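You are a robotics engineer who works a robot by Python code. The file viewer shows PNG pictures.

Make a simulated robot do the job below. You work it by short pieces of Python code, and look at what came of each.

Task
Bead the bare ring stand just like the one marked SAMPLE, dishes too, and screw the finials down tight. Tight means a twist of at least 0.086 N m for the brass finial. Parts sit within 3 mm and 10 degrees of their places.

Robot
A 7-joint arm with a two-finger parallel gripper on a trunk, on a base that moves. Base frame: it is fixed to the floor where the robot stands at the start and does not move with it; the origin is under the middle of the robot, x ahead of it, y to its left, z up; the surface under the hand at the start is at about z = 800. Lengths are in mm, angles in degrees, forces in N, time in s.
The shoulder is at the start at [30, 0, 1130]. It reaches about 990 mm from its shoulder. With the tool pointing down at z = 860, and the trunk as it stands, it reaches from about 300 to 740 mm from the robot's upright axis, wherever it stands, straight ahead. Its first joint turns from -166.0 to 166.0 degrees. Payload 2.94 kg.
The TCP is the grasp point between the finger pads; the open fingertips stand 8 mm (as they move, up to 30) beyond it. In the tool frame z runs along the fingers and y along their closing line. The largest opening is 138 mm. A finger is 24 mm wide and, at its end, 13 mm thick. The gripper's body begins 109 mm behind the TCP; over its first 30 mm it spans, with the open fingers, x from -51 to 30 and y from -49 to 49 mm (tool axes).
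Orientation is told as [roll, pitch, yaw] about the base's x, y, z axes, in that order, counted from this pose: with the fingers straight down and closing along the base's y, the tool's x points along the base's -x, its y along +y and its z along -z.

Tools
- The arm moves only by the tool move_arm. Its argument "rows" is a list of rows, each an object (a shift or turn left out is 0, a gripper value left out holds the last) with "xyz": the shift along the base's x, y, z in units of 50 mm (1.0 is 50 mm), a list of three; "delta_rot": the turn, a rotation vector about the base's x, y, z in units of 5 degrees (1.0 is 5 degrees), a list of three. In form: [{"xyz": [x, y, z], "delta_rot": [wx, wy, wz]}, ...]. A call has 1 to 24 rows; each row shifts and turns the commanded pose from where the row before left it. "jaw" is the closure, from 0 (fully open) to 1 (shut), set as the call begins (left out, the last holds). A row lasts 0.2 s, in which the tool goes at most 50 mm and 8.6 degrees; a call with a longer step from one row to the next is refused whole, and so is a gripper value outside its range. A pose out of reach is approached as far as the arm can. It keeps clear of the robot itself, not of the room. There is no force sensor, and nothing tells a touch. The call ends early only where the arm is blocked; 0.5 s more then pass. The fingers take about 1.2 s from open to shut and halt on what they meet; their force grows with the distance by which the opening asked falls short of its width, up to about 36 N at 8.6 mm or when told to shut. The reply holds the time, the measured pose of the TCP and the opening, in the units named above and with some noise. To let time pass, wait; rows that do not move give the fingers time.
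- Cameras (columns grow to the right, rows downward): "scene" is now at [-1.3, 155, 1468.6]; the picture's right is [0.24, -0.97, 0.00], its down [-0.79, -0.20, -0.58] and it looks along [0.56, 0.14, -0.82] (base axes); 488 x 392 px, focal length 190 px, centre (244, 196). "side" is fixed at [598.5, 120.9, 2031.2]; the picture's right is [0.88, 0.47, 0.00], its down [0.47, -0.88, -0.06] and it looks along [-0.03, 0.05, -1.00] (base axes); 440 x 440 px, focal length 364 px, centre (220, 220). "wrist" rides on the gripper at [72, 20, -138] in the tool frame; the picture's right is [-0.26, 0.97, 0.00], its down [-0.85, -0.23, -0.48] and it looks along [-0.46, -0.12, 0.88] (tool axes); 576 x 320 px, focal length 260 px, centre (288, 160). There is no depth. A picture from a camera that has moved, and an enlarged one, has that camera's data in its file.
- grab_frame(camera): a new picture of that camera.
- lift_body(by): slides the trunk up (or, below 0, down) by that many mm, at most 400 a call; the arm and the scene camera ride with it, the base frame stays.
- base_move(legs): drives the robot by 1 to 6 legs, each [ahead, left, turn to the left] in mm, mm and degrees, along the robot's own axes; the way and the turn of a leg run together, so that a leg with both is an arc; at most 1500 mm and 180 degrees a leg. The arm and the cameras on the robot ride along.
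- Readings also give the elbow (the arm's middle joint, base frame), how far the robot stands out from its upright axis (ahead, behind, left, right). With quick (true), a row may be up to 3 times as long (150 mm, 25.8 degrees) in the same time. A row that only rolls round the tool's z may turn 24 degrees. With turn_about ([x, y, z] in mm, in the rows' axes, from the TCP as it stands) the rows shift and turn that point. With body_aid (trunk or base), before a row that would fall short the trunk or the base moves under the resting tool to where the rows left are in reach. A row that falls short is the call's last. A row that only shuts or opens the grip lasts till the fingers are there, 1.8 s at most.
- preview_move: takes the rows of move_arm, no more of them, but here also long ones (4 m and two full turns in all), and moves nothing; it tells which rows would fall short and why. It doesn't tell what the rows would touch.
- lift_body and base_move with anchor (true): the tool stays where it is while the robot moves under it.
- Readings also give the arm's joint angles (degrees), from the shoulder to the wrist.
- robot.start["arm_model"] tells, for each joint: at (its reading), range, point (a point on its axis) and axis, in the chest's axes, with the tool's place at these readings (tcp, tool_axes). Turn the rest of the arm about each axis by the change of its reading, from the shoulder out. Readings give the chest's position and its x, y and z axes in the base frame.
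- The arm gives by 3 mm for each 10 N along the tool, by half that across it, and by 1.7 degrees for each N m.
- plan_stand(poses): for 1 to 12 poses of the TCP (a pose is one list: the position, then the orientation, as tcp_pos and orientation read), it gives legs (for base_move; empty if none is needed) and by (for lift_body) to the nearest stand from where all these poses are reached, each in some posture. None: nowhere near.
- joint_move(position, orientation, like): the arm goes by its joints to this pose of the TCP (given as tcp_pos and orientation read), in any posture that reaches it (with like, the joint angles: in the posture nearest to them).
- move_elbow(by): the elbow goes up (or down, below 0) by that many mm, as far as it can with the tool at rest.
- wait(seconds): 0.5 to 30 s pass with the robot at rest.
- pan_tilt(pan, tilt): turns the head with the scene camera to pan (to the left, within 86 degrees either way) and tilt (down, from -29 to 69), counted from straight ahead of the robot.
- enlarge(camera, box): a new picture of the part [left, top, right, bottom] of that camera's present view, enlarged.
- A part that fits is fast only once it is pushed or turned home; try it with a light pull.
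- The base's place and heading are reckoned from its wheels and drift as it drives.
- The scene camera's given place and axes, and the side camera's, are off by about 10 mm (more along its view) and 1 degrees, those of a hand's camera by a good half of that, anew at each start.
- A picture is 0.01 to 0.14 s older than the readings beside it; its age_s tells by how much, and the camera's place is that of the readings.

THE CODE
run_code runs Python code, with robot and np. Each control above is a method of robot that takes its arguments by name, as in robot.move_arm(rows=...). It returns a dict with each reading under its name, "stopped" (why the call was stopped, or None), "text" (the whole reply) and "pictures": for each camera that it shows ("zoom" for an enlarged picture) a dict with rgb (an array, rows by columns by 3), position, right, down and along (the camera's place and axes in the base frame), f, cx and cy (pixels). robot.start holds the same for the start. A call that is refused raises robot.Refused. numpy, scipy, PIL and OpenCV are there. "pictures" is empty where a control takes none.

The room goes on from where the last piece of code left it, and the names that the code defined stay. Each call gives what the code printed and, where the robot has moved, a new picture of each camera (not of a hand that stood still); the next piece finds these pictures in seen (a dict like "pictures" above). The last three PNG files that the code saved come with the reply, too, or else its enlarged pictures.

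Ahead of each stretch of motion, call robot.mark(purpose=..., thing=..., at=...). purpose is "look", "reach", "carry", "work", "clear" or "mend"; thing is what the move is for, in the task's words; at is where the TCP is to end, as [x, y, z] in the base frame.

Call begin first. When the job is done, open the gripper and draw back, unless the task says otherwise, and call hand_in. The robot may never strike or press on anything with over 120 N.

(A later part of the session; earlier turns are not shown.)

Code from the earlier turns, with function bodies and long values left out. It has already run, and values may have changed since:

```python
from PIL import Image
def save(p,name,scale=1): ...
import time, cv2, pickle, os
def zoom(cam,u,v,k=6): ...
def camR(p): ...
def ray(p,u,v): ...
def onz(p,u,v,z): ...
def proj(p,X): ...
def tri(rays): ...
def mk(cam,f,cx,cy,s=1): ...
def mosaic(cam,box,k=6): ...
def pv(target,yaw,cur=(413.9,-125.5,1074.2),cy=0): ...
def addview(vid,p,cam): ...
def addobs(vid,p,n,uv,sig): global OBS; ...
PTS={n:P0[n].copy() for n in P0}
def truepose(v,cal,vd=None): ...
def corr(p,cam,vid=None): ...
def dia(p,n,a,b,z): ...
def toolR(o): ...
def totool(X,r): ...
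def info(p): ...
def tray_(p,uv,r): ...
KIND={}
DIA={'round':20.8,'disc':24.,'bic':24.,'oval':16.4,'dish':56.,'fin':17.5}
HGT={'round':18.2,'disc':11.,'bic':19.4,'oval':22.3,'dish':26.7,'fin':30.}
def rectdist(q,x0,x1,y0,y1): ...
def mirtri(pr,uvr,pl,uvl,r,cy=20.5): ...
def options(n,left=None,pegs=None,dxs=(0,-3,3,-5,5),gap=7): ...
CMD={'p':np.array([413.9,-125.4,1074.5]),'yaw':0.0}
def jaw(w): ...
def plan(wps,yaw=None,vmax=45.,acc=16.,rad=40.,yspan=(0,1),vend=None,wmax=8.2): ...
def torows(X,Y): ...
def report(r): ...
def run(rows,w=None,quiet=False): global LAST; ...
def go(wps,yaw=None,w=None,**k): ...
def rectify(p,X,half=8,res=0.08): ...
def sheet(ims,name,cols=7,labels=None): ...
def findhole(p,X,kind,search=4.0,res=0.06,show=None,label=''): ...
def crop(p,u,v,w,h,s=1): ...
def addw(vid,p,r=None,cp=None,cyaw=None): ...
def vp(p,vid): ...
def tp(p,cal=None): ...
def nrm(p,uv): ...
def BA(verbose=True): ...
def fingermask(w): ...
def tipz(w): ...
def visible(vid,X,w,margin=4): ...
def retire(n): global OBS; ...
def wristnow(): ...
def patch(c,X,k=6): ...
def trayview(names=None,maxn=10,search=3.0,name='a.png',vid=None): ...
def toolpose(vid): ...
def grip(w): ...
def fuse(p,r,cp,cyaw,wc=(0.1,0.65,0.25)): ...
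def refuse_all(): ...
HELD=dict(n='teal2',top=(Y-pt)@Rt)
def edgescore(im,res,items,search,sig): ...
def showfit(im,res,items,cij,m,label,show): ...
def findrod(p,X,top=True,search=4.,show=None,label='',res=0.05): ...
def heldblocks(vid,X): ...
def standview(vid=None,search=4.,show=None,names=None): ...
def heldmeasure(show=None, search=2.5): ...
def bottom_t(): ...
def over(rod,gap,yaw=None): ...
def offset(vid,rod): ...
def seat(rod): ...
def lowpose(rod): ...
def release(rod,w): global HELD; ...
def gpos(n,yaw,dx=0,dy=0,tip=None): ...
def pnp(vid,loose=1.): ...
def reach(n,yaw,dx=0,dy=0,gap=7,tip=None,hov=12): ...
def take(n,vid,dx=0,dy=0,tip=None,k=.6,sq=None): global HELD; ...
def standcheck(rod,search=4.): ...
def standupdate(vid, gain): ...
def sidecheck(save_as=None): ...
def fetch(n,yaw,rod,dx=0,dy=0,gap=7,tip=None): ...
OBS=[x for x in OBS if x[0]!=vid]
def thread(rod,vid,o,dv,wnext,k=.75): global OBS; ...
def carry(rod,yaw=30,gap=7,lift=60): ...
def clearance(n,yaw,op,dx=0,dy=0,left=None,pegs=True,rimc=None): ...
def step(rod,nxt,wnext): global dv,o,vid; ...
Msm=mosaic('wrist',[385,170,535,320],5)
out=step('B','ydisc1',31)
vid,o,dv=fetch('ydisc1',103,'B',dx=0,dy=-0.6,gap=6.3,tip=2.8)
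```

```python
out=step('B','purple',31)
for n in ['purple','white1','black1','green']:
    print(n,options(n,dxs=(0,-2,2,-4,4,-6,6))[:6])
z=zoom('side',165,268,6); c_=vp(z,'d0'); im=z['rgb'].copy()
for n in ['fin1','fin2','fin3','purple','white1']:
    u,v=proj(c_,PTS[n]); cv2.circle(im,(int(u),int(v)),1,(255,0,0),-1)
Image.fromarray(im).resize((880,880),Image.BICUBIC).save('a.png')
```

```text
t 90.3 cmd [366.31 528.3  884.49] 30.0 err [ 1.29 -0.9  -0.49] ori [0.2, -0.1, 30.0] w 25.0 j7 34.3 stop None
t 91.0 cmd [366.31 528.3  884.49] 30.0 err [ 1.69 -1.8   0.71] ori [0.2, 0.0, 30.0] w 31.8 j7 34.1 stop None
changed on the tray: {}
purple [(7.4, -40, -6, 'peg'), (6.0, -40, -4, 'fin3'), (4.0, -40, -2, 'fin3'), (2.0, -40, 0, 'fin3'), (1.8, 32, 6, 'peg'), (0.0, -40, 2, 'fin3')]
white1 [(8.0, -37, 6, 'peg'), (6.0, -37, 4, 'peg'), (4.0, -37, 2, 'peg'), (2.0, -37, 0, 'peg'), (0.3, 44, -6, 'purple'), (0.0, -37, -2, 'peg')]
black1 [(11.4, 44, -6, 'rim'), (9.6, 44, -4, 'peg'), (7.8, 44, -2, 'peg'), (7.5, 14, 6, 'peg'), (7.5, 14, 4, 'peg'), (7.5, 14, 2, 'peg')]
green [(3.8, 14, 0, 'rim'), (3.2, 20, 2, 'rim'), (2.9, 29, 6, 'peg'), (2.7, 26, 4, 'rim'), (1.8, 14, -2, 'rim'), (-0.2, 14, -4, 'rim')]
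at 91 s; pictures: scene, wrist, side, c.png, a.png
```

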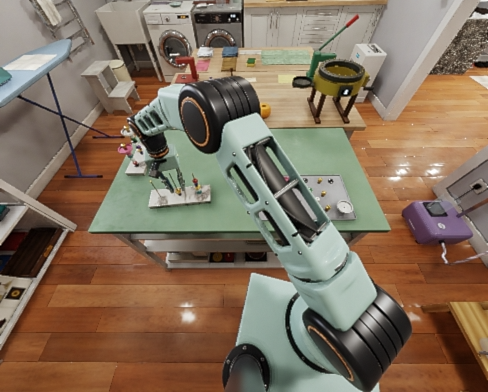

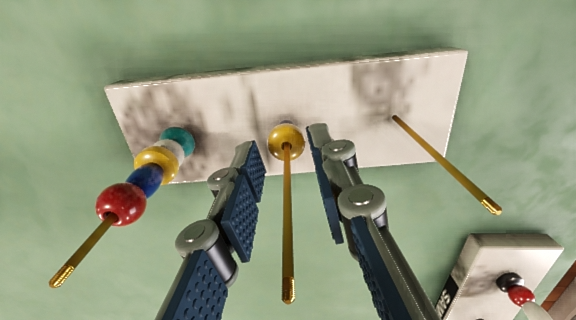

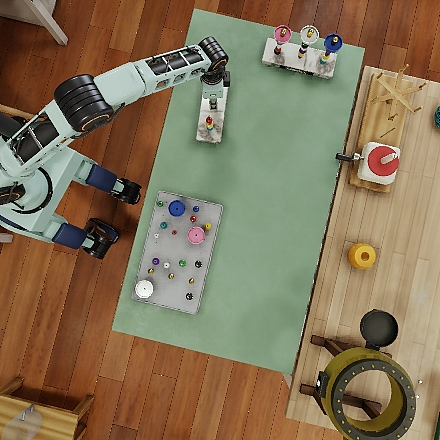

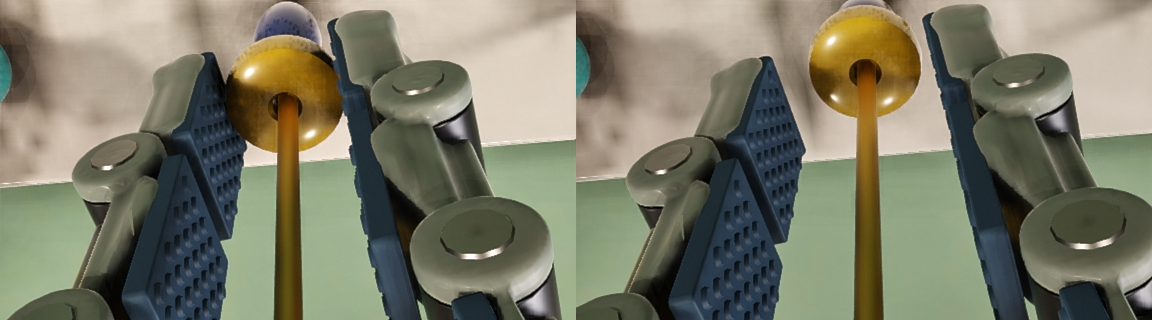

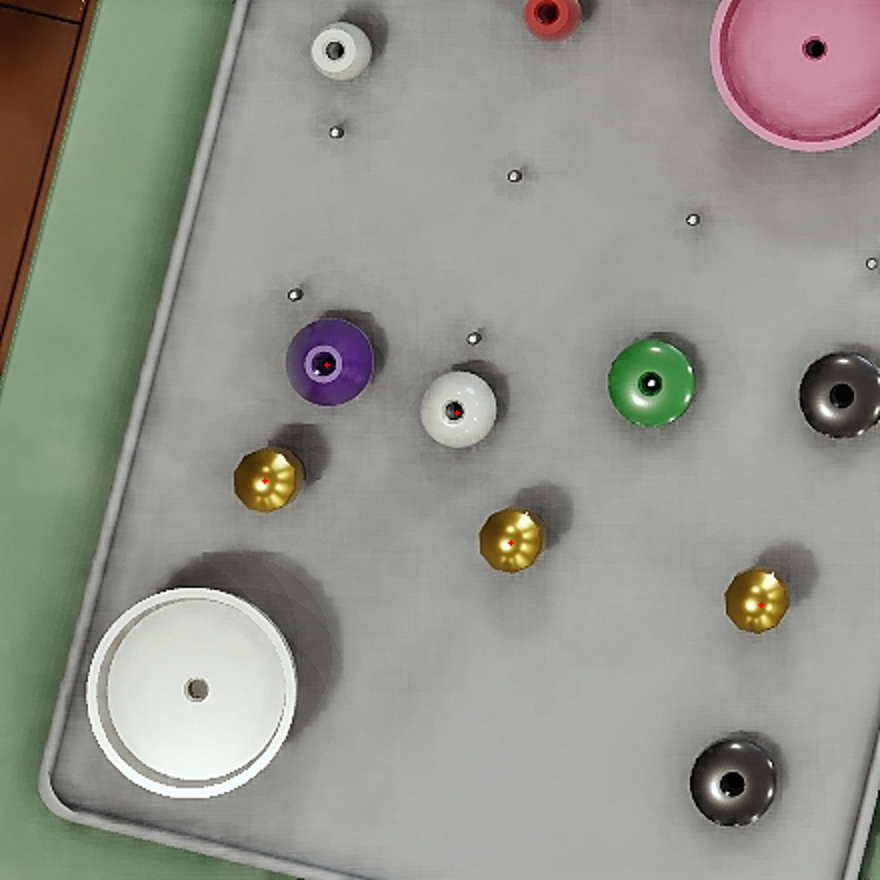

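```python
vid,o,dv=fetch('purple',-40,'B',dx=-4.5,gap=7)
```

```text
purple clearance (6.5, 'fin3')
t 95.3 cmd [439.65 -30.67 865.98] -40.0 err [ 1.65  0.17 -0.58] ori [0.0, 0.2, -39.8] w 31.8 j7 28.2 stop None
pnp [0.2 0.3 1.2 0.8]
purple seen-map [-0.1  -0.06  0.  ] q 2.8 true-cmd [ 1.42 -0.2  -0.62]
t 96.5 cmd [438.7  -30.61 837.28] -40.0 err [-0.7  -0.79 -0.48] ori [0.0, 0.3, -39.8] w 31.8 j7 27.2 stop None
t 97.1 cmd [438.7  -30.61 837.28] -40.0 err [ 0.8  -1.19 -0.08] ori [0.0, 0.2, -39.8] w 24.3 j7 27.3 stop None
pnp [0.1] true-cmd [ 0.73 -1.1  -0.08] tip above tray 5.4
held purple [-4.29  0.19 -2.18] moved [-0.33 -0.62  0.  ] q 2.2
t 101.5 cmd [362.82 525.92 997.21] 30.0 err [ 1.38 -2.12 -0.41] ori [0.0, 0.1, 30.0] w 24.3 j7 33.3 stop None
held purple [-4.25  0.17 -2.18] moved [ 0.04 -0.03  0.  ] q 2.5
['bA', 'tA', 'tC'] [0.3 0.5 0.4] vision-reading [-0.34  0.07  0.6 ] yaw 0.03
true-cmd [ 1.06 -2.1   0.37] true-reading [-0.31  0.02  0.78] tip - hole [-0.73  2.64 -7.36]
at 102 s; pictures: scene, wrist, side, a.png, b.png
```

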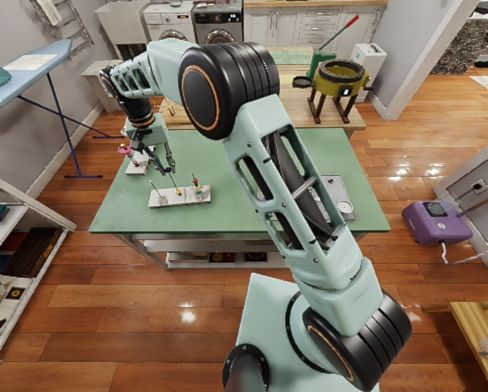

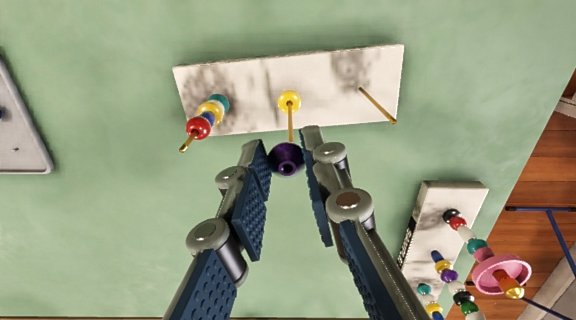

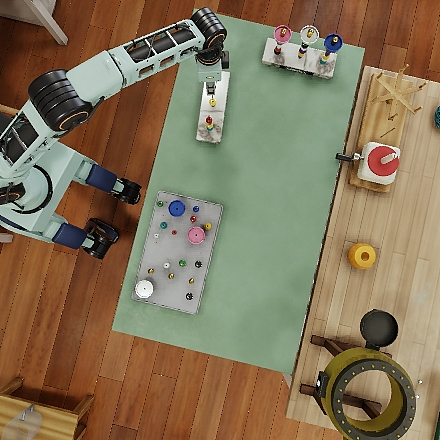

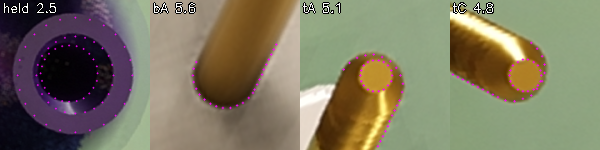

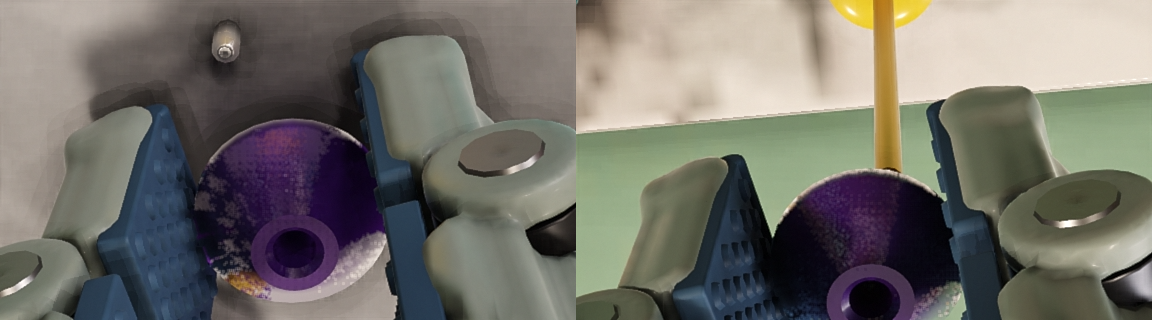

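```python
def nudge(rod,k=.6,gap=3.5):
    global vid,o,dv,OBS
    OBS=[x for x in OBS if x[0]!=vid]
    d=np.array([o[0]*k,o[1]*k,min(0,o[2]+gap)])
    run([{'xyz':(d/100).tolist()}]*2); vid,o,dv=standcheck(rod)
nudge('B')
```

```text
t 102.3 cmd [362.38 527.51 993.35] 30.0 err [ 0.12 -0.51 -1.35] ori [-0.1, 0.1, 30.0] w 24.3 j7 33.6 stop None
held purple [-4.24  0.14 -2.18] moved [ 0.01 -0.03  0.  ] q 2.5
['bA', 'tA', 'tC'] [0.2 0.4 0.4] vision-reading [-0.08  0.42  0.59] yaw 0.07
true-cmd [ 0.29 -0.08 -0.24] true-reading [0.17 0.42 1.11] tip - hole [ 0.48 -0.92 -2.9 ]
at 102 s; pictures: scene, wrist, side, a.png, b.png
```

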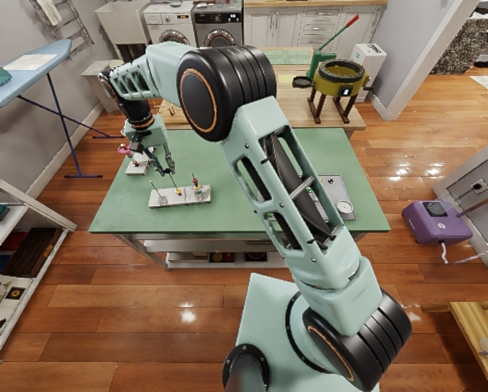

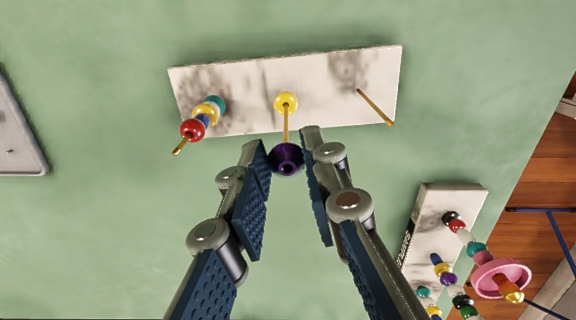

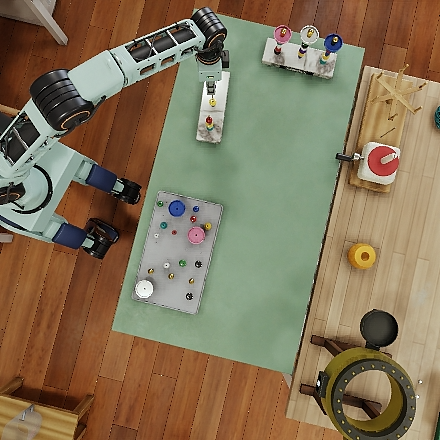

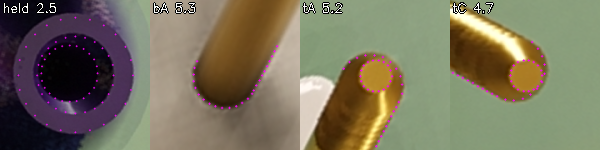

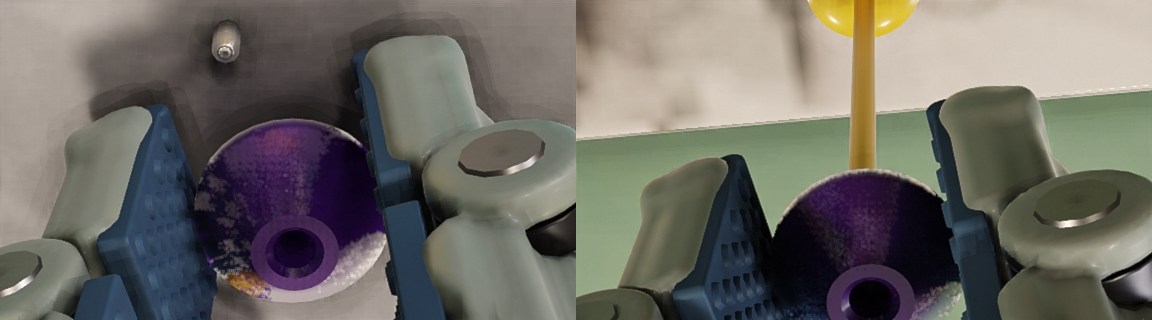

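```python
EMEAN=np.array([0.5,0.1,0.])
def aim(rod,k):
    global OBS
    p=CMD['p'].copy(); a=p[:2]+o[:2]; big=np.hypot(*dv[:2])>1.4
    standupdate(vid,1. if big else .25); OBS=[x for x in OBS if x[0]!=vid]
    nom=(over(rod,0)-EMEAN)[:2]; return nom+k*(a-nom),nom
def nudge(rod,k=.3,gap=3.5):
    global vid,o,dv
    t,nom=aim(rod,k); d=np.array([*(t-CMD['p'][:2]),min(0,o[2]+gap)])
    run([{'xyz':(d/100).tolist()}]*2); vid,o,dv=standcheck(rod)
def thread(rod,wnext,k=.4):
    t,nom=aim(rod,k); p=CMD['p'].copy(); z0=p[2]+o[2]; H=HGT[KIND[HELD['n']]]; lp=lowpose(rod)
    zs=np.linspace(p[2],z0-5,max(3,int(np.ceil((p[2]-z0+5)/4.2)))+1)[1:]
    X=[p]+[np.array([*t,z]) for z in zs]; run(torows(np.array(X),np.full(len(X),CMD['yaw'])))
    old=HELD['top'].copy(); new=heldmeasure(); dz=LAST['tcp_pos'][2]-CMD['p'][2]
    if np.linalg.norm(new-old)>.9 or dz>2.4:
        save(zoom('wrist',286,150,4),'c.png',1.5); raise RuntimeError('check the entry')
    go([[*nom,z0-H*.6],[*nom,lp[2]]] if lp[2]<z0-H*.6-3 else [[*nom,lp[2]]],vmax=22,acc=8,rad=2)
    w0=LAST['width']; z1=zoom('wrist',286,175,3)
    assert abs(LAST['tcp_pos'][2]-CMD['p'][2])<2.8,'not down'
    release(rod,max(wnext,w0+7))
    z2=zoom('wrist',286,175,3); sheet([z1['rgb'],z2['rgb']],'c.png',2)
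def step(rod,nxt,wnext):
    assert np.hypot(*o[:2])<4 and -10<o[2]<-1.5
    if np.hypot(*o[:2])>1.6: nudge(rod)
    assert np.hypot(*o[:2])<1.7
    thread(rod,wnext); Mx,out=sidecheck()
    return out
out=step('B','white1',29)
print(options('white1',dxs=(0,-2,2,-4,4))[:6])
```

```text
t 103.1 cmd [362.75 526.41 985.45] 30.0 err [ 1.35 -1.31  1.55] ori [0.0, 0.1, 30.0] w 24.3 j7 33.5 stop None
held purple [-4.28  0.1  -2.18] moved [-0.04 -0.03  0.  ] q 2.4
t 104.9 cmd [362.67 526.29 891.52] 30.0 err [-0.17 -0.09 -0.82] ori [-0.1, 0.1, 30.0] w 24.3 j7 34.5 stop None
t 105.4 cmd [362.67 526.29 891.52] 30.0 err [-0.37 -0.09 -0.62] ori [0.0, 0.1, 30.0] w 31.0 j7 34.4 stop None
changed on the tray: {}
[(10.8, -67, 2, 'peg'), (10.7, -61, 4, 'fin2'), (10.6, 107, 0, 'fin2'), (9.7, 107, 2, 'peg'), (9.1, -70, -2, 'peg'), (8.9, 107, 4, 'peg')]
at 105 s; pictures: scene, wrist, side, c.png
```

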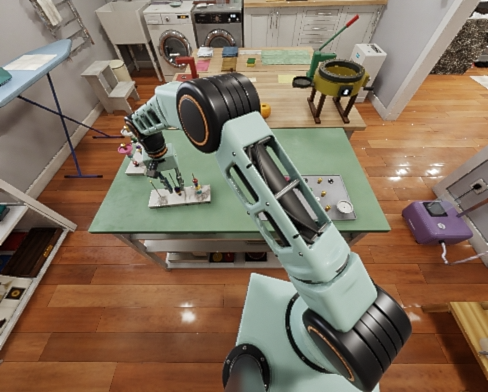

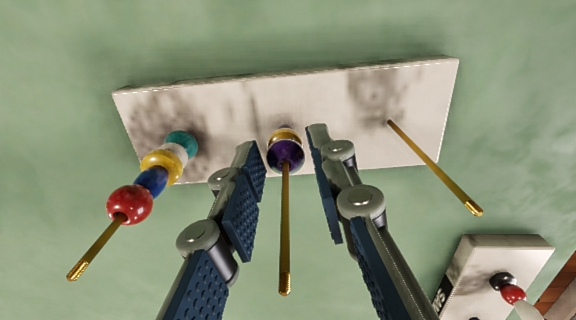

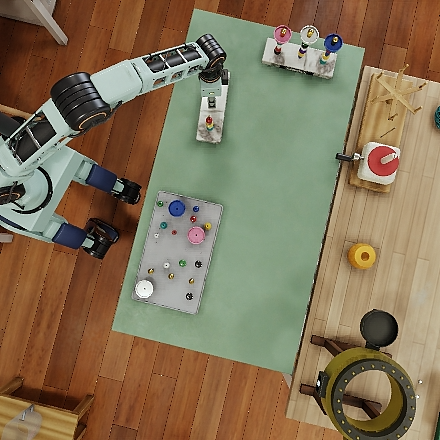

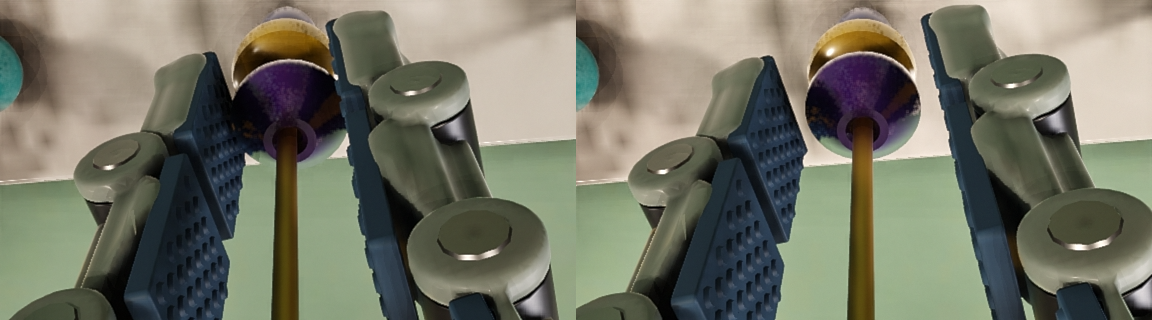

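```python
_take=take
def take(n,vid,dx=0,dy=0,tip=None,k=.35,sq=None): return _take(n,vid,dx,dy,tip,k,sq)
vid,o,dv=fetch('white1',106,'B',gap=8)
```

```text
white1 clearance (10.2, 'fin2')
t 109.9 cmd [481.15 -28.67 865.98] 106.0 err [ 0.55 -1.13  2.32] ori [0.2, 0.0, 106.2] w 29.3 j7 -93.6 stop None
pnp [1.6 0.4 1.2]
white1 seen-map [-0.03  0.1   0.  ] q 3.6 true-cmd [0.68 0.09 0.6 ]
t 111.1 cmd [480.88 -28.6  836.78] 106.0 err [ 1.32 -0.7  -1.58] ori [0.2, 0.0, 106.2] w 29.3 j7 -92.1 stop None
t 111.6 cmd [480.88 -28.6  836.78] 106.0 err [ 1.02 -0.9  -0.38] ori [0.2, 0.0, 106.2] w 21.1 j7 -92.1 stop None
pnp [0.1] true-cmd [ 0.48 -0.3  -0.57] tip above tray 4.4
held white1 [-0.29  0.05 -1.85] moved [ 0.1  -0.09  0.  ] q 2.1
t 116.0 cmd [366.05 528.34 996.14] 30.0 err [ 0.15 -0.14  0.46] ori [0.1, -0.1, 30.1] w 21.1 j7 34.3 stop None
held white1 [-0.5  -0.05 -1.85] moved [-0.21 -0.1   0.  ] q 2.6
['bA', 'tA', 'tC'] [0.5 0.2 0. ] vision-reading [-0.41  0.09  0.06] yaw -0.04
true-cmd [-0.01  0.2   0.66] true-reading [-0.16  0.33  0.2 ] tip - hole [ 0.27 -0.13 -7.66]
at 116 s; pictures: scene, wrist, side, a.png, b.png
```

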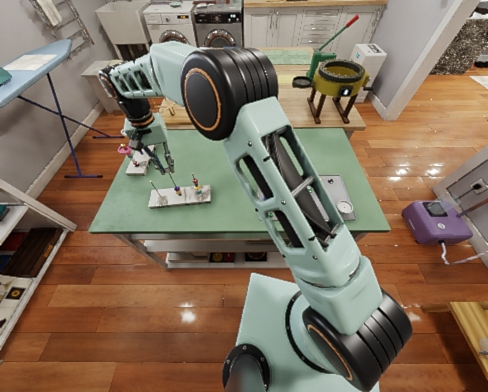

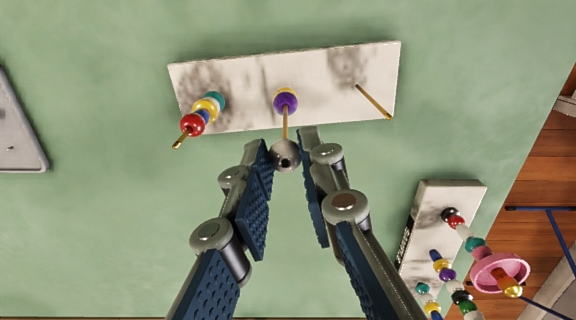

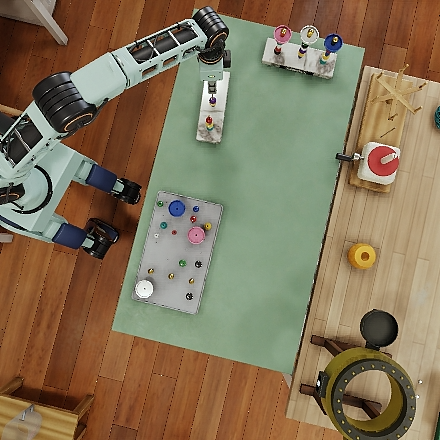

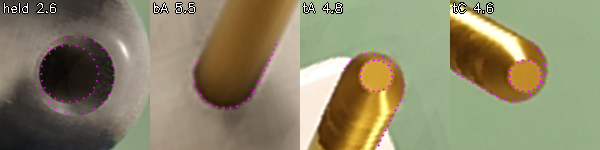

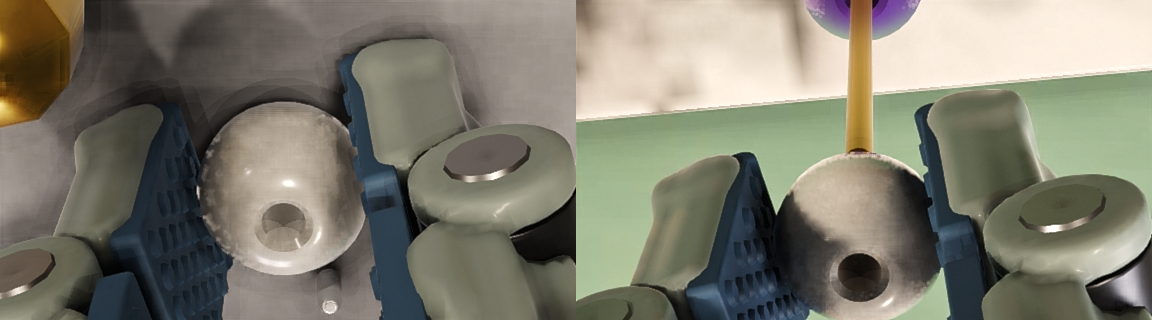

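```python
out=step('B','black1',32)
if not out: vid,o,dv=fetch('black1',16,'B',gap=7,tip=2.7)
```

```text
t 117.3 cmd [366.07 528.25 983.48] 30.0 err [ 0.43 -0.75  0.42] ori [0.1, -0.1, 30.1] w 21.1 j7 34.4 stop None
held white1 [-0.49 -0.04 -1.85] moved [0.01 0.01 0.  ] q 2.6
t 118.9 cmd [365.91 528.28 910.35] 30.0 err [-0.61 -0.08  0.75] ori [0.1, -0.1, 30.1] w 21.1 j7 35.2 stop None
t 119.5 cmd [365.91 528.28 910.35] 30.0 err [-0.71 -0.08  0.65] ori [0.1, -0.1, 30.1] w 32.3 j7 35.2 stop None
changed on the tray: {}
black1 clearance (7.4, 'peg')
t 123.8 cmd [574.46  24.34 865.98] 16.0 err [ 1.64  0.46 -0.48] ori [-0.1, -0.1, 16.3] w 32.3 j7 -8.1 stop None
pnp [0.2 1.1 0.6 2.9 1.2]
black1 seen-map [-0.01 -0.09  0.  ] q 3.0 true-cmd [ 1.37  0.53 -0.02]
t 124.9 cmd [573.97  24.06 834.98] 16.0 err [ 0.93 -0.66 -0.08] ori [-0.1, -0.1, 16.3] w 32.3 j7 -7.9 stop None
t 125.7 cmd [573.97  24.06 834.98] 16.0 err [ 1.13 -0.66  0.02] ori [-0.1, -0.1, 16.3] w 24.9 j7 -7.9 stop None
pnp [1.6 0.7 3.4 1.1] true-cmd [ 0.91 -0.5  -0.06] tip above tray 3.1
held black1 [0.26 0.24 4.39] moved [ 0.02 -0.55  0.  ] q 2.6
t 130.0 cmd [366.7  528.41 994.93] 30.0 err [ 0.1  -1.41 -0.93] ori [0.1, -0.2, 30.0] w 24.9 j7 34.3 stop None
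held black1 [0.43 0.13 4.39] moved [ 0.17 -0.11  0.  ] q 2.6
['bA', 'tA', 'tC'] [0.4 0.5 0.4] vision-reading [0.18 0.93 0.58] yaw -0.02
true-cmd [ 0.44 -0.25  0.04] true-reading [0.34 1.17 0.97] tip - hole [ 0.12  0.49 -7.04]
at 130 s; pictures: scene, wrist, side, c.png, a.png, b.png
```

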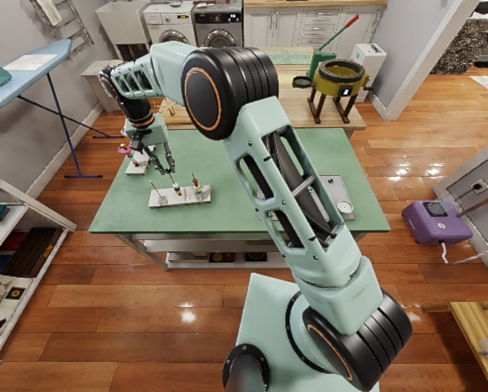

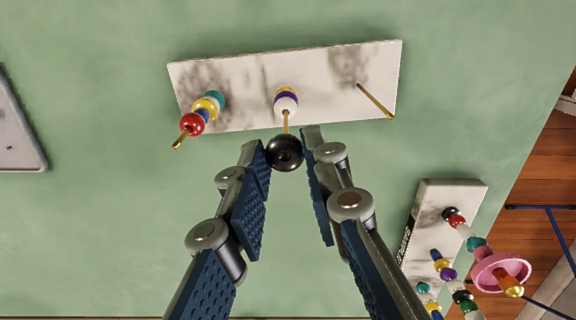

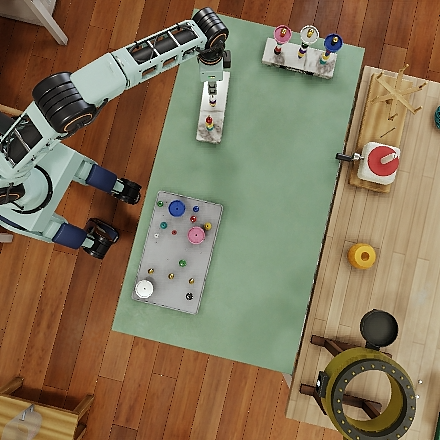

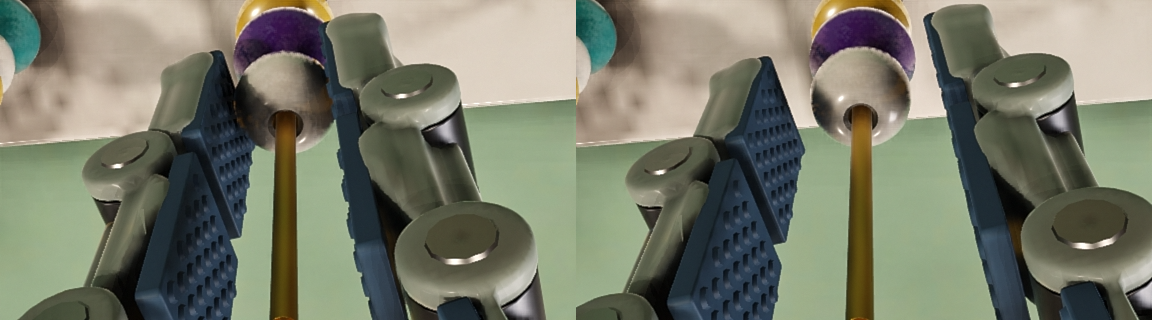

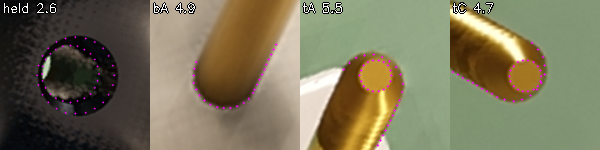

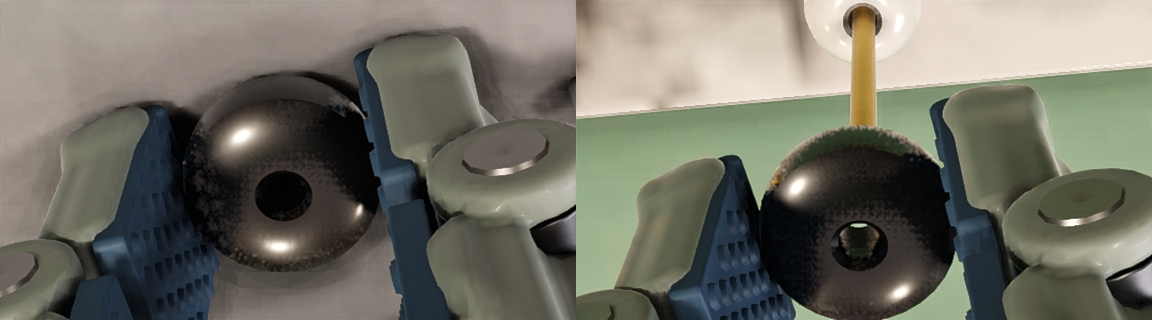

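```python
out=step('B','green',29)
print([(dx,clearance('green',14,29,dx)) for dx in(-1,0,1,2)])
if not out: vid,o,dv=fetch('green',14,'B',dx=0,gap=8,tip=6.0)
```

```text
t 130.9 cmd [366.79 528.58 982.89] 30.0 err [-0.69 -0.58 -0.49] ori [0.1, -0.1, 30.0] w 24.9 j7 34.5 stop None
held black1 [0.32 0.22 4.39] moved [-0.11  0.09  0.  ] q 2.7
t 132.2 cmd [366.77 528.36 927.64] 30.0 err [ 0.23 -1.66 -0.34] ori [0.1, -0.1, 30.0] w 24.9 j7 35.0 stop None
t 132.7 cmd [366.77 528.36 927.64] 30.0 err [ 0.33 -1.76 -0.14] ori [0.1, -0.2, 30.0] w 32.0 j7 35.0 stop None
changed on the tray: {}
[(-1, (2.8, 'rim')), (0, (3.8, 'rim')), (1, (3.5, 'peg')), (2, (2.5, 'peg'))]
green clearance (3.8, 'rim')
t 136.0 cmd [365.   144.81 865.98] 14.0 err [-1.9  -0.91 -0.98] ori [-0.2, 0.1, 13.9] w 28.9 j7 16.8 stop None
pnp [1.2 0.5]
green seen-map [-0.1  -0.05  0.  ] q 2.7 true-cmd [-0.2   0.06  0.09]
t 137.2 cmd [364.97 144.74 838.28] 14.0 err [-0.77 -1.24 -1.48] ori [-0.2, 0.0, 14.0] w 28.9 j7 17.7 stop None
t 137.8 cmd [364.97 144.74 838.28] 14.0 err [-0.67 -1.24 -1.58] ori [-0.2, 0.0, 14.0] w 21.1 j7 17.7 stop None
pnp None true-cmd [-0.33 -1.01 -0.9 ] tip above tray 5.6
held green [-0.54  0.16 -0.67] moved [-0.04 -0.78  0.  ] q 2.1
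t 141.5 cmd [365.94 527.85 997.31] 30.0 err [-0.04 -0.15  1.59] ori [-0.3, 0.0, 29.7] w 21.1 j7 35.2 stop None
held green [-0.6   0.04 -0.67] moved [-0.06 -0.12  0.  ] q 2.4
['bA', 'tA', 'tC'] [0.2 0.1 0. ] vision-reading [ 0.69 -0.35  0.04] yaw -0.06
true-cmd [ 0.76 -0.6   1.43] true-reading [ 0.8  -0.45 -0.16] tip - hole [-0.4   0.84 -8.43]
at 141 s; pictures: scene, wrist, side, c.png, a.png, b.png
```

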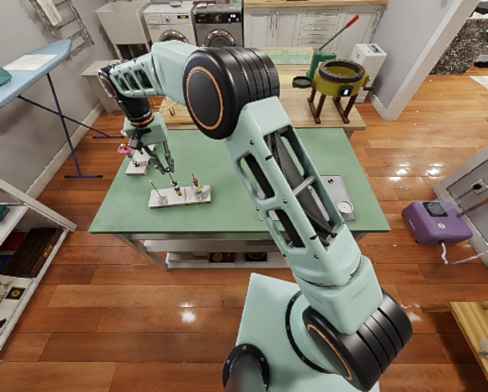

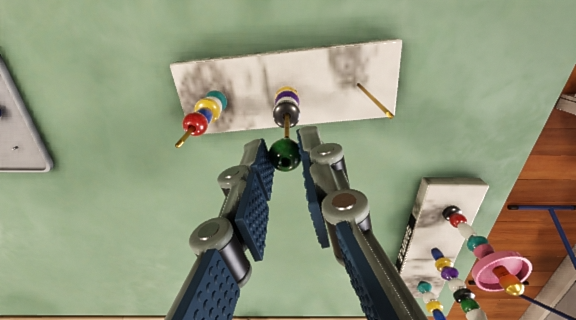

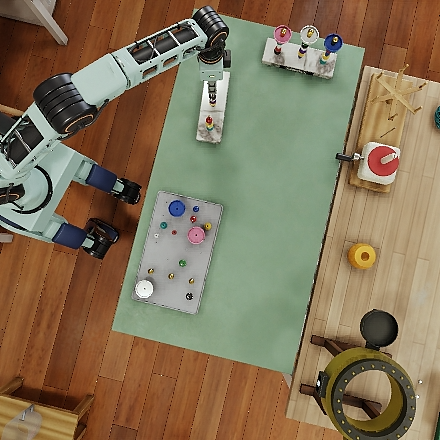

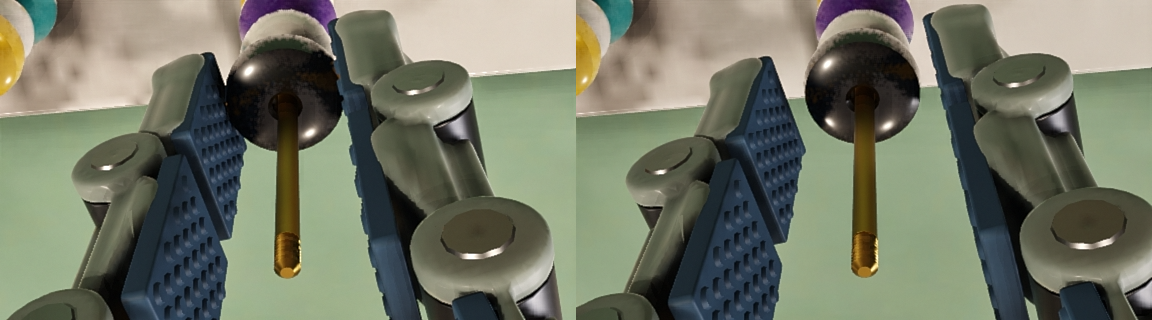

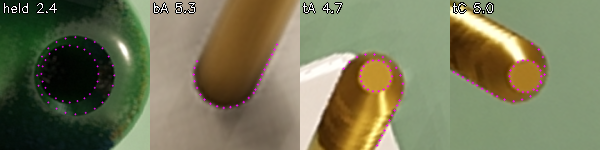

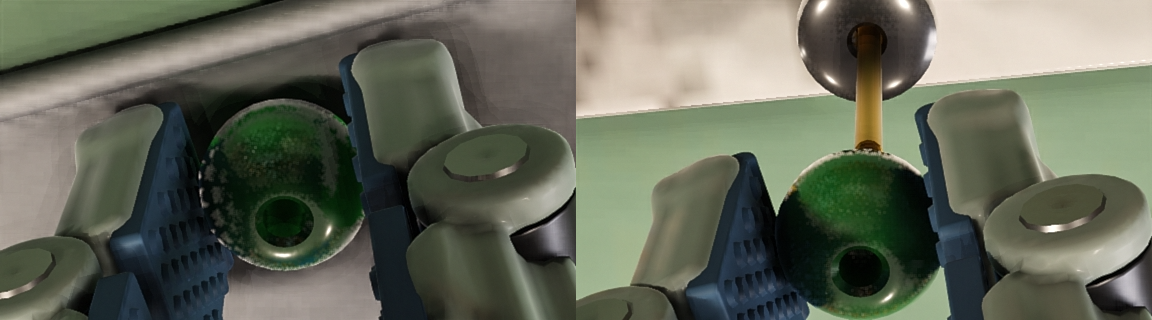

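```python
out=step('B','black2',32)
if not out: vid,o,dv=fetch('black2',20,'A',gap=8,tip=2.7)
```

```text
t 142.7 cmd [365.62 528.28 983.89] 30.0 err [-0.02 -1.38  0.01] ori [-0.4, 0.1, 29.7] w 21.1 j7 35.4 stop None
held green [-0.66 -0.02 -0.67] moved [-0.06 -0.06  0.  ] q 2.2
t 144.0 cmd [365.67 528.01 941.07] 30.0 err [-0.67  0.69 -0.17] ori [-0.4, 0.1, 29.7] w 21.1 j7 36.0 stop None
t 144.8 cmd [365.67 528.01 941.07] 30.0 err [ 0.93 -1.31 -1.17] ori [0.1, -0.1, 30.0] w 32.3 j7 35.5 stop None
changed on the tray: {}
black2 clearance (14.0, 'fin1')
t 149.4 cmd [597.49 -84.7  865.98] 20.0 err [ 0.51  0.1  -0.38] ori [-0.2, 0.0, 20.1] w 32.3 j7 -23.1 stop None
pnp [0.3 0.3]
black2 seen-map [-0.05 -0.02  0.  ] q 3.3 true-cmd [ 0.06 -0.11 -0.03]
t 150.5 cmd [597.41 -84.69 834.98] 20.0 err [ 0.19 -0.91 -0.68] ori [-0.2, 0.1, 20.1] w 32.3 j7 -22.8 stop None
t 151.1 cmd [597.41 -84.69 834.98] 20.0 err [0.59 0.29 0.72] ori [-0.1, 0.0, 20.1] w 24.6 j7 -22.9 stop None
pnp [0.2] true-cmd [0.37 0.12 0.02] tip above tray 3.2
held black2 [ 0.4  -0.13  4.47] moved [ 0.02 -0.12  0.  ] q 2.5
t 156.2 cmd [338.97 604.26 965.19] 30.0 err [-0.57 -1.06  0.61] ori [0.1, -0.1, 29.8] w 24.6 j7 38.6 stop None
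held black2 [ 0.48 -0.01  4.47] moved [0.08 0.12 0.  ] q 2.4
['bA', 'tB', 'tC'] [0.2 0.1 0.1] vision-reading [-0.26  0.86 -0.3 ] yaw -0.07
true-cmd [-0.47  0.38 -0.24] true-reading [ 0.1   1.44 -0.85] tip - hole [ 1.09 -0.38 -6.76]
at 156 s; pictures: scene, wrist, side, c.png, a.png, b.png
```

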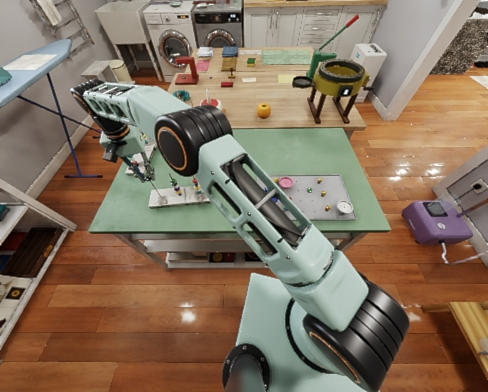

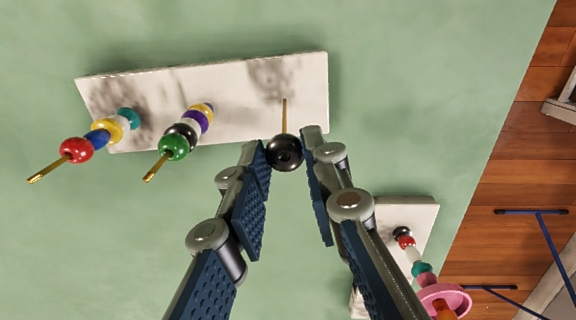

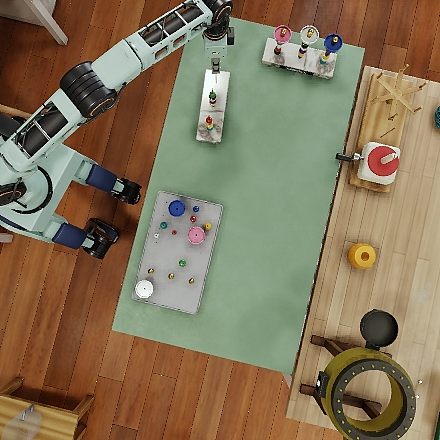

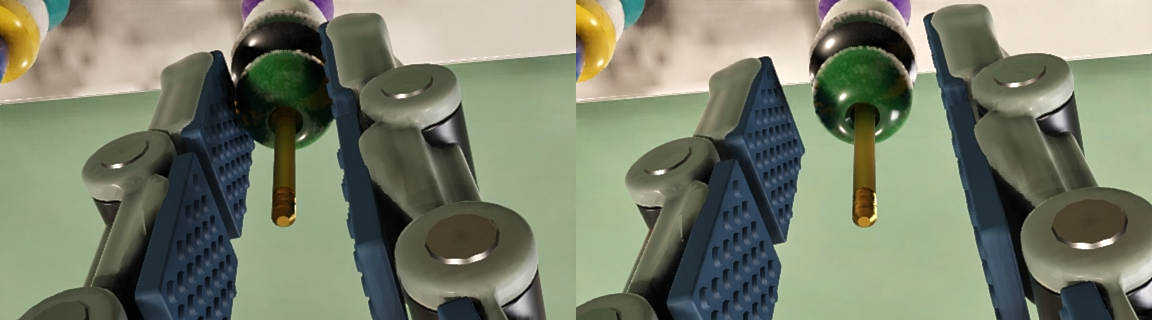

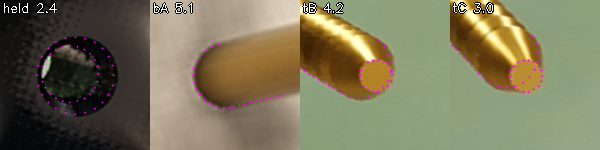

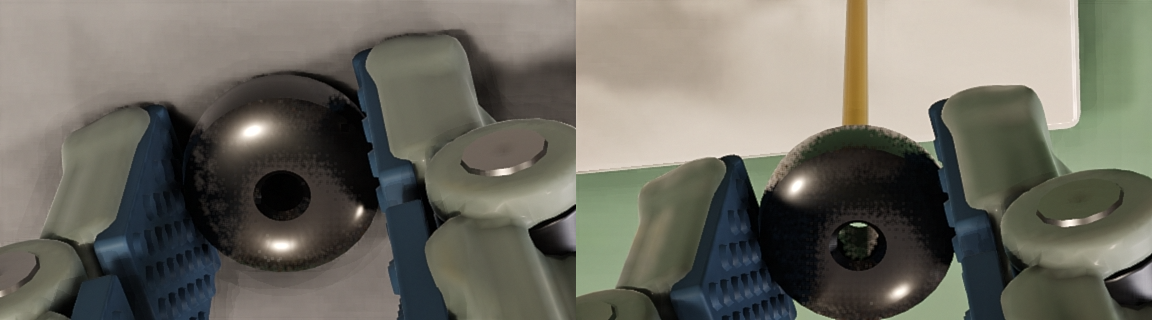

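```python
out=step('A','red2',28)
print(options('red2',pegs=False,dxs=(0,2,4,-2,-4))[:5],options('red2',pegs=True,dxs=(0,2,4,-2,-4))[:3])
if not out: vid,o,dv=fetch('red2',-55,'A',dx=3.5,gap=7,tip=6.5)
```

```text
t 157.1 cmd [339.53 603.94 953.43] 30.0 err [-0.33 -1.24 -1.43] ori [0.1, -0.1, 29.8] w 24.6 j7 38.6 stop None
held black2 [0.32 0.09 4.47] moved [-0.16  0.1   0.  ] q 2.2
t 158.9 cmd [339.17 603.99 855.57] 30.0 err [ 1.23 -0.59  0.23] ori [0.1, -0.1, 29.8] w 24.6 j7 39.2 stop None
t 159.5 cmd [339.17 603.99 855.57] 30.0 err [ 1.23 -0.69  0.23] ori [0.1, -0.1, 29.8] w 31.5 j7 39.2 stop None
changed on the tray: {}
[(10.6, -46, 4, 'bround'), (8.6, -46, 2, 'bround'), (6.6, -46, 0, 'bround'), (4.6, -46, -2, 'bround'), (2.6, 86, 4, 'blue')] [(5.8, -58, 4, 'peg'), (5.1, -55, 2, 'peg'), (4.5, -52, 0, 'peg')]
red2 clearance (5.1, 'peg')
t 163.6 cmd [490.   148.25 865.98] -55.0 err [ 0.1  -0.85  2.32] ori [0.1, 0.0, -54.9] w 28.7 j7 70.1 stop None
weak bround 2.033246
pnp [0.8 1.  0.5]
red2 seen-map [-0.07  0.01  0.  ] q 2.8 true-cmd [ 0.35 -1.62  1.28]
t 164.7 cmd [489.81 148.83 838.78] -55.0 err [ 0.69 -1.33  0.62] ori [0.2, 0.0, -54.9] w 28.5 j7 70.0 stop None
t 165.3 cmd [489.81 148.83 838.78] -55.0 err [ 0.59 -1.33  0.52] ori [0.2, 0.0, -54.9] w 21.1 j7 70.0 stop None
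pnp [0.7 1.1 0.8] true-cmd [ 0.31 -0.87  0.43] tip above tray 7.4
held red2 [3.6  0.16 1.16] moved [-0.26  0.13  0.  ] q 2.2
t 169.3 cmd [341.96 605.4  969.33] 30.0 err [-0.76 -1.9  -1.73] ori [-0.2, 0.0, 30.0] w 21.1 j7 38.5 stop None
held red2 [ 3.52 -0.02  1.16] moved [-0.08 -0.18  0.  ] q 2.2
['tB', 'tC'] [0.4 0.4] vision-reading [-0.23  0.54  0.36] yaw -0.05
true-cmd [-0.94 -1.09 -1.24] true-reading [-0.18  0.81  0.49] tip - hole [ 1.25  1.37 -5.76]
at 169 s; pictures: scene, wrist, side, c.png, a.png, b.png
```

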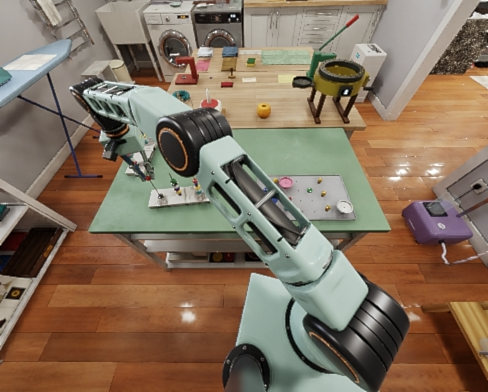

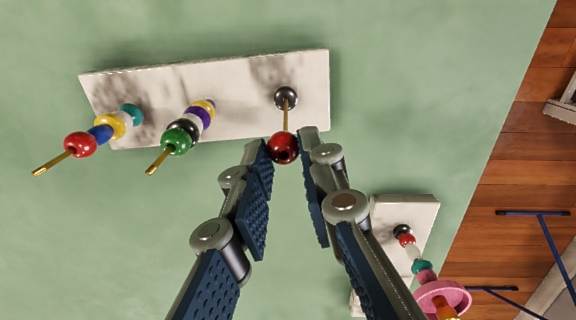

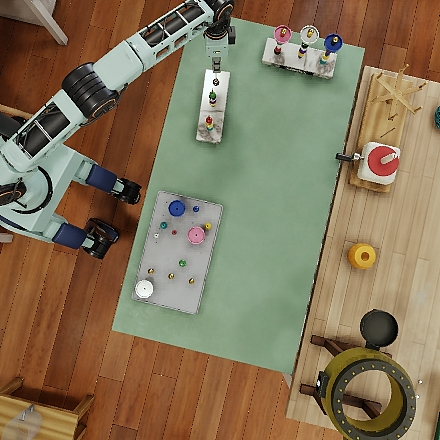

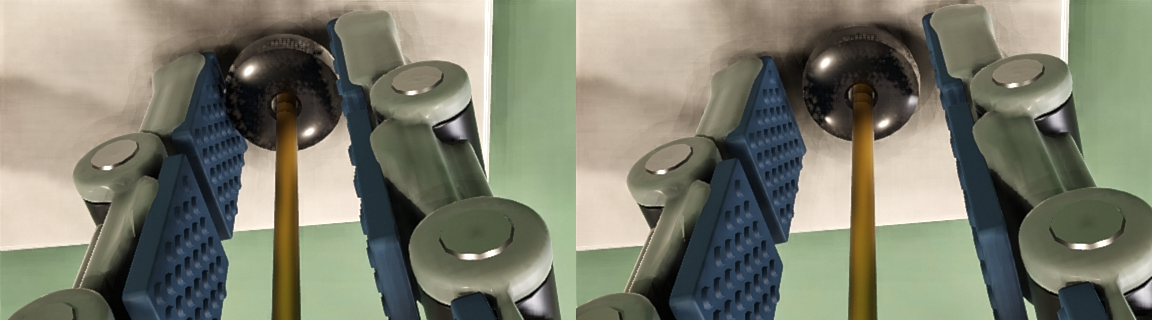

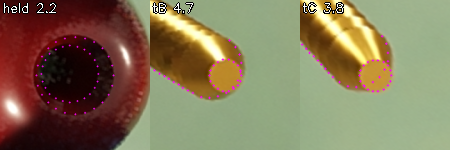

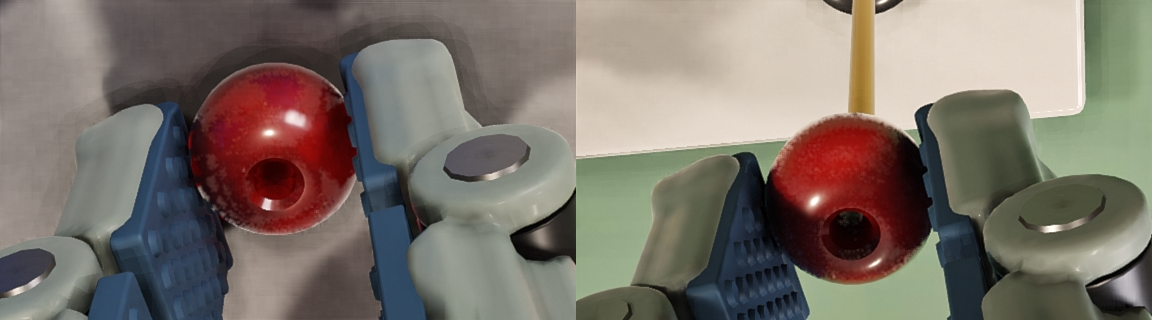

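```python
out=step('A','woval',26)
if not out: vid,o,dv=fetch('woval',84,'A',gap=9,tip=7.9)
```

```text
t 169.9 cmd [342.27 605.77 967.06] 30.0 err [ 0.43 -0.97 -1.36] ori [-0.2, -0.1, 29.9] w 21.1 j7 38.5 stop None
held red2 [ 3.53 -0.04  1.16] moved [ 0.01 -0.02  0.  ] q 2.1
['tB', 'tC'] [0.3 0.3] vision-reading [-0.35 -0.65  0.31] yaw -0.02
true-cmd [-0.04 -1.42 -0.54] true-reading [-0.46 -0.46  0.82] tip - hole [ 0.09  1.18 -4.19]
t 170.8 cmd [342.13 606.07 957.87] 30.0 err [ 0.07 -1.47 -0.87] ori [-0.2, -0.1, 29.9] w 21.1 j7 38.6 stop None
held red2 [3.52 0.03 1.16] moved [-0.01  0.07  0.  ] q 2.3
t 172.6 cmd [341.97 605.49 870.75] 30.0 err [ 0.03 -0.99 -0.75] ori [-0.1, -0.2, 29.9] w 21.1 j7 39.3 stop None
t 173.1 cmd [341.97 605.49 870.75] 30.0 err [ 1.43 -2.19 -0.65] ori [0.0, -0.1, 29.8] w 28.1 j7 39.3 stop None
changed on the tray: {}
woval clearance (18.0, 'teal1')
t 177.5 cmd [404.96  44.72 866.73] 84.0 err [ 0.54 -1.72 -1.63] ori [0.0, -0.1, 83.9] w 25.6 j7 -60.0 stop None
pnp [0.8 0.4]
woval seen-map [0.04 0.03 0.  ] q 3.5 true-cmd [-0.33 -1.8  -1.39]
t 178.6 cmd [405.12  45.38 840.18] 84.0 err [-1.22 -0.68 -0.88] ori [0.0, -0.1, 83.8] w 25.6 j7 -57.5 stop None
t 179.4 cmd [405.12  45.38 840.18] 84.0 err [-1.22 -0.68 -0.78] ori [0.0, -0.1, 83.8] w 16.3 j7 -57.5 stop None
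pnp [0.2] true-cmd [-0.35 -0.52 -0.21] tip above tray 8.2
held woval [-0.25 -0.17 -2.25] moved [-0.34  0.08  0.  ] q 2.7
t 183.9 cmd [338.63 603.71 970.11] 30.0 err [-0.13 -0.21 -1.71] ori [-0.1, 0.0, 29.8] w 16.3 j7 39.1 stop None
held woval [-0.18 -0.2  -2.25] moved [ 0.08 -0.02  0.  ] q 2.6
['tB', 'tC'] [0.4 0.5] vision-reading [ 0.61 -0.51  0.49] yaw -0.05
true-cmd [ 0.55 -1.04 -0.96] true-reading [ 0.68 -0.83  0.75] tip - hole [-0.02  1.25 -6.04]
at 184 s; pictures: scene, wrist, side, c.png, a.png, b.png
```

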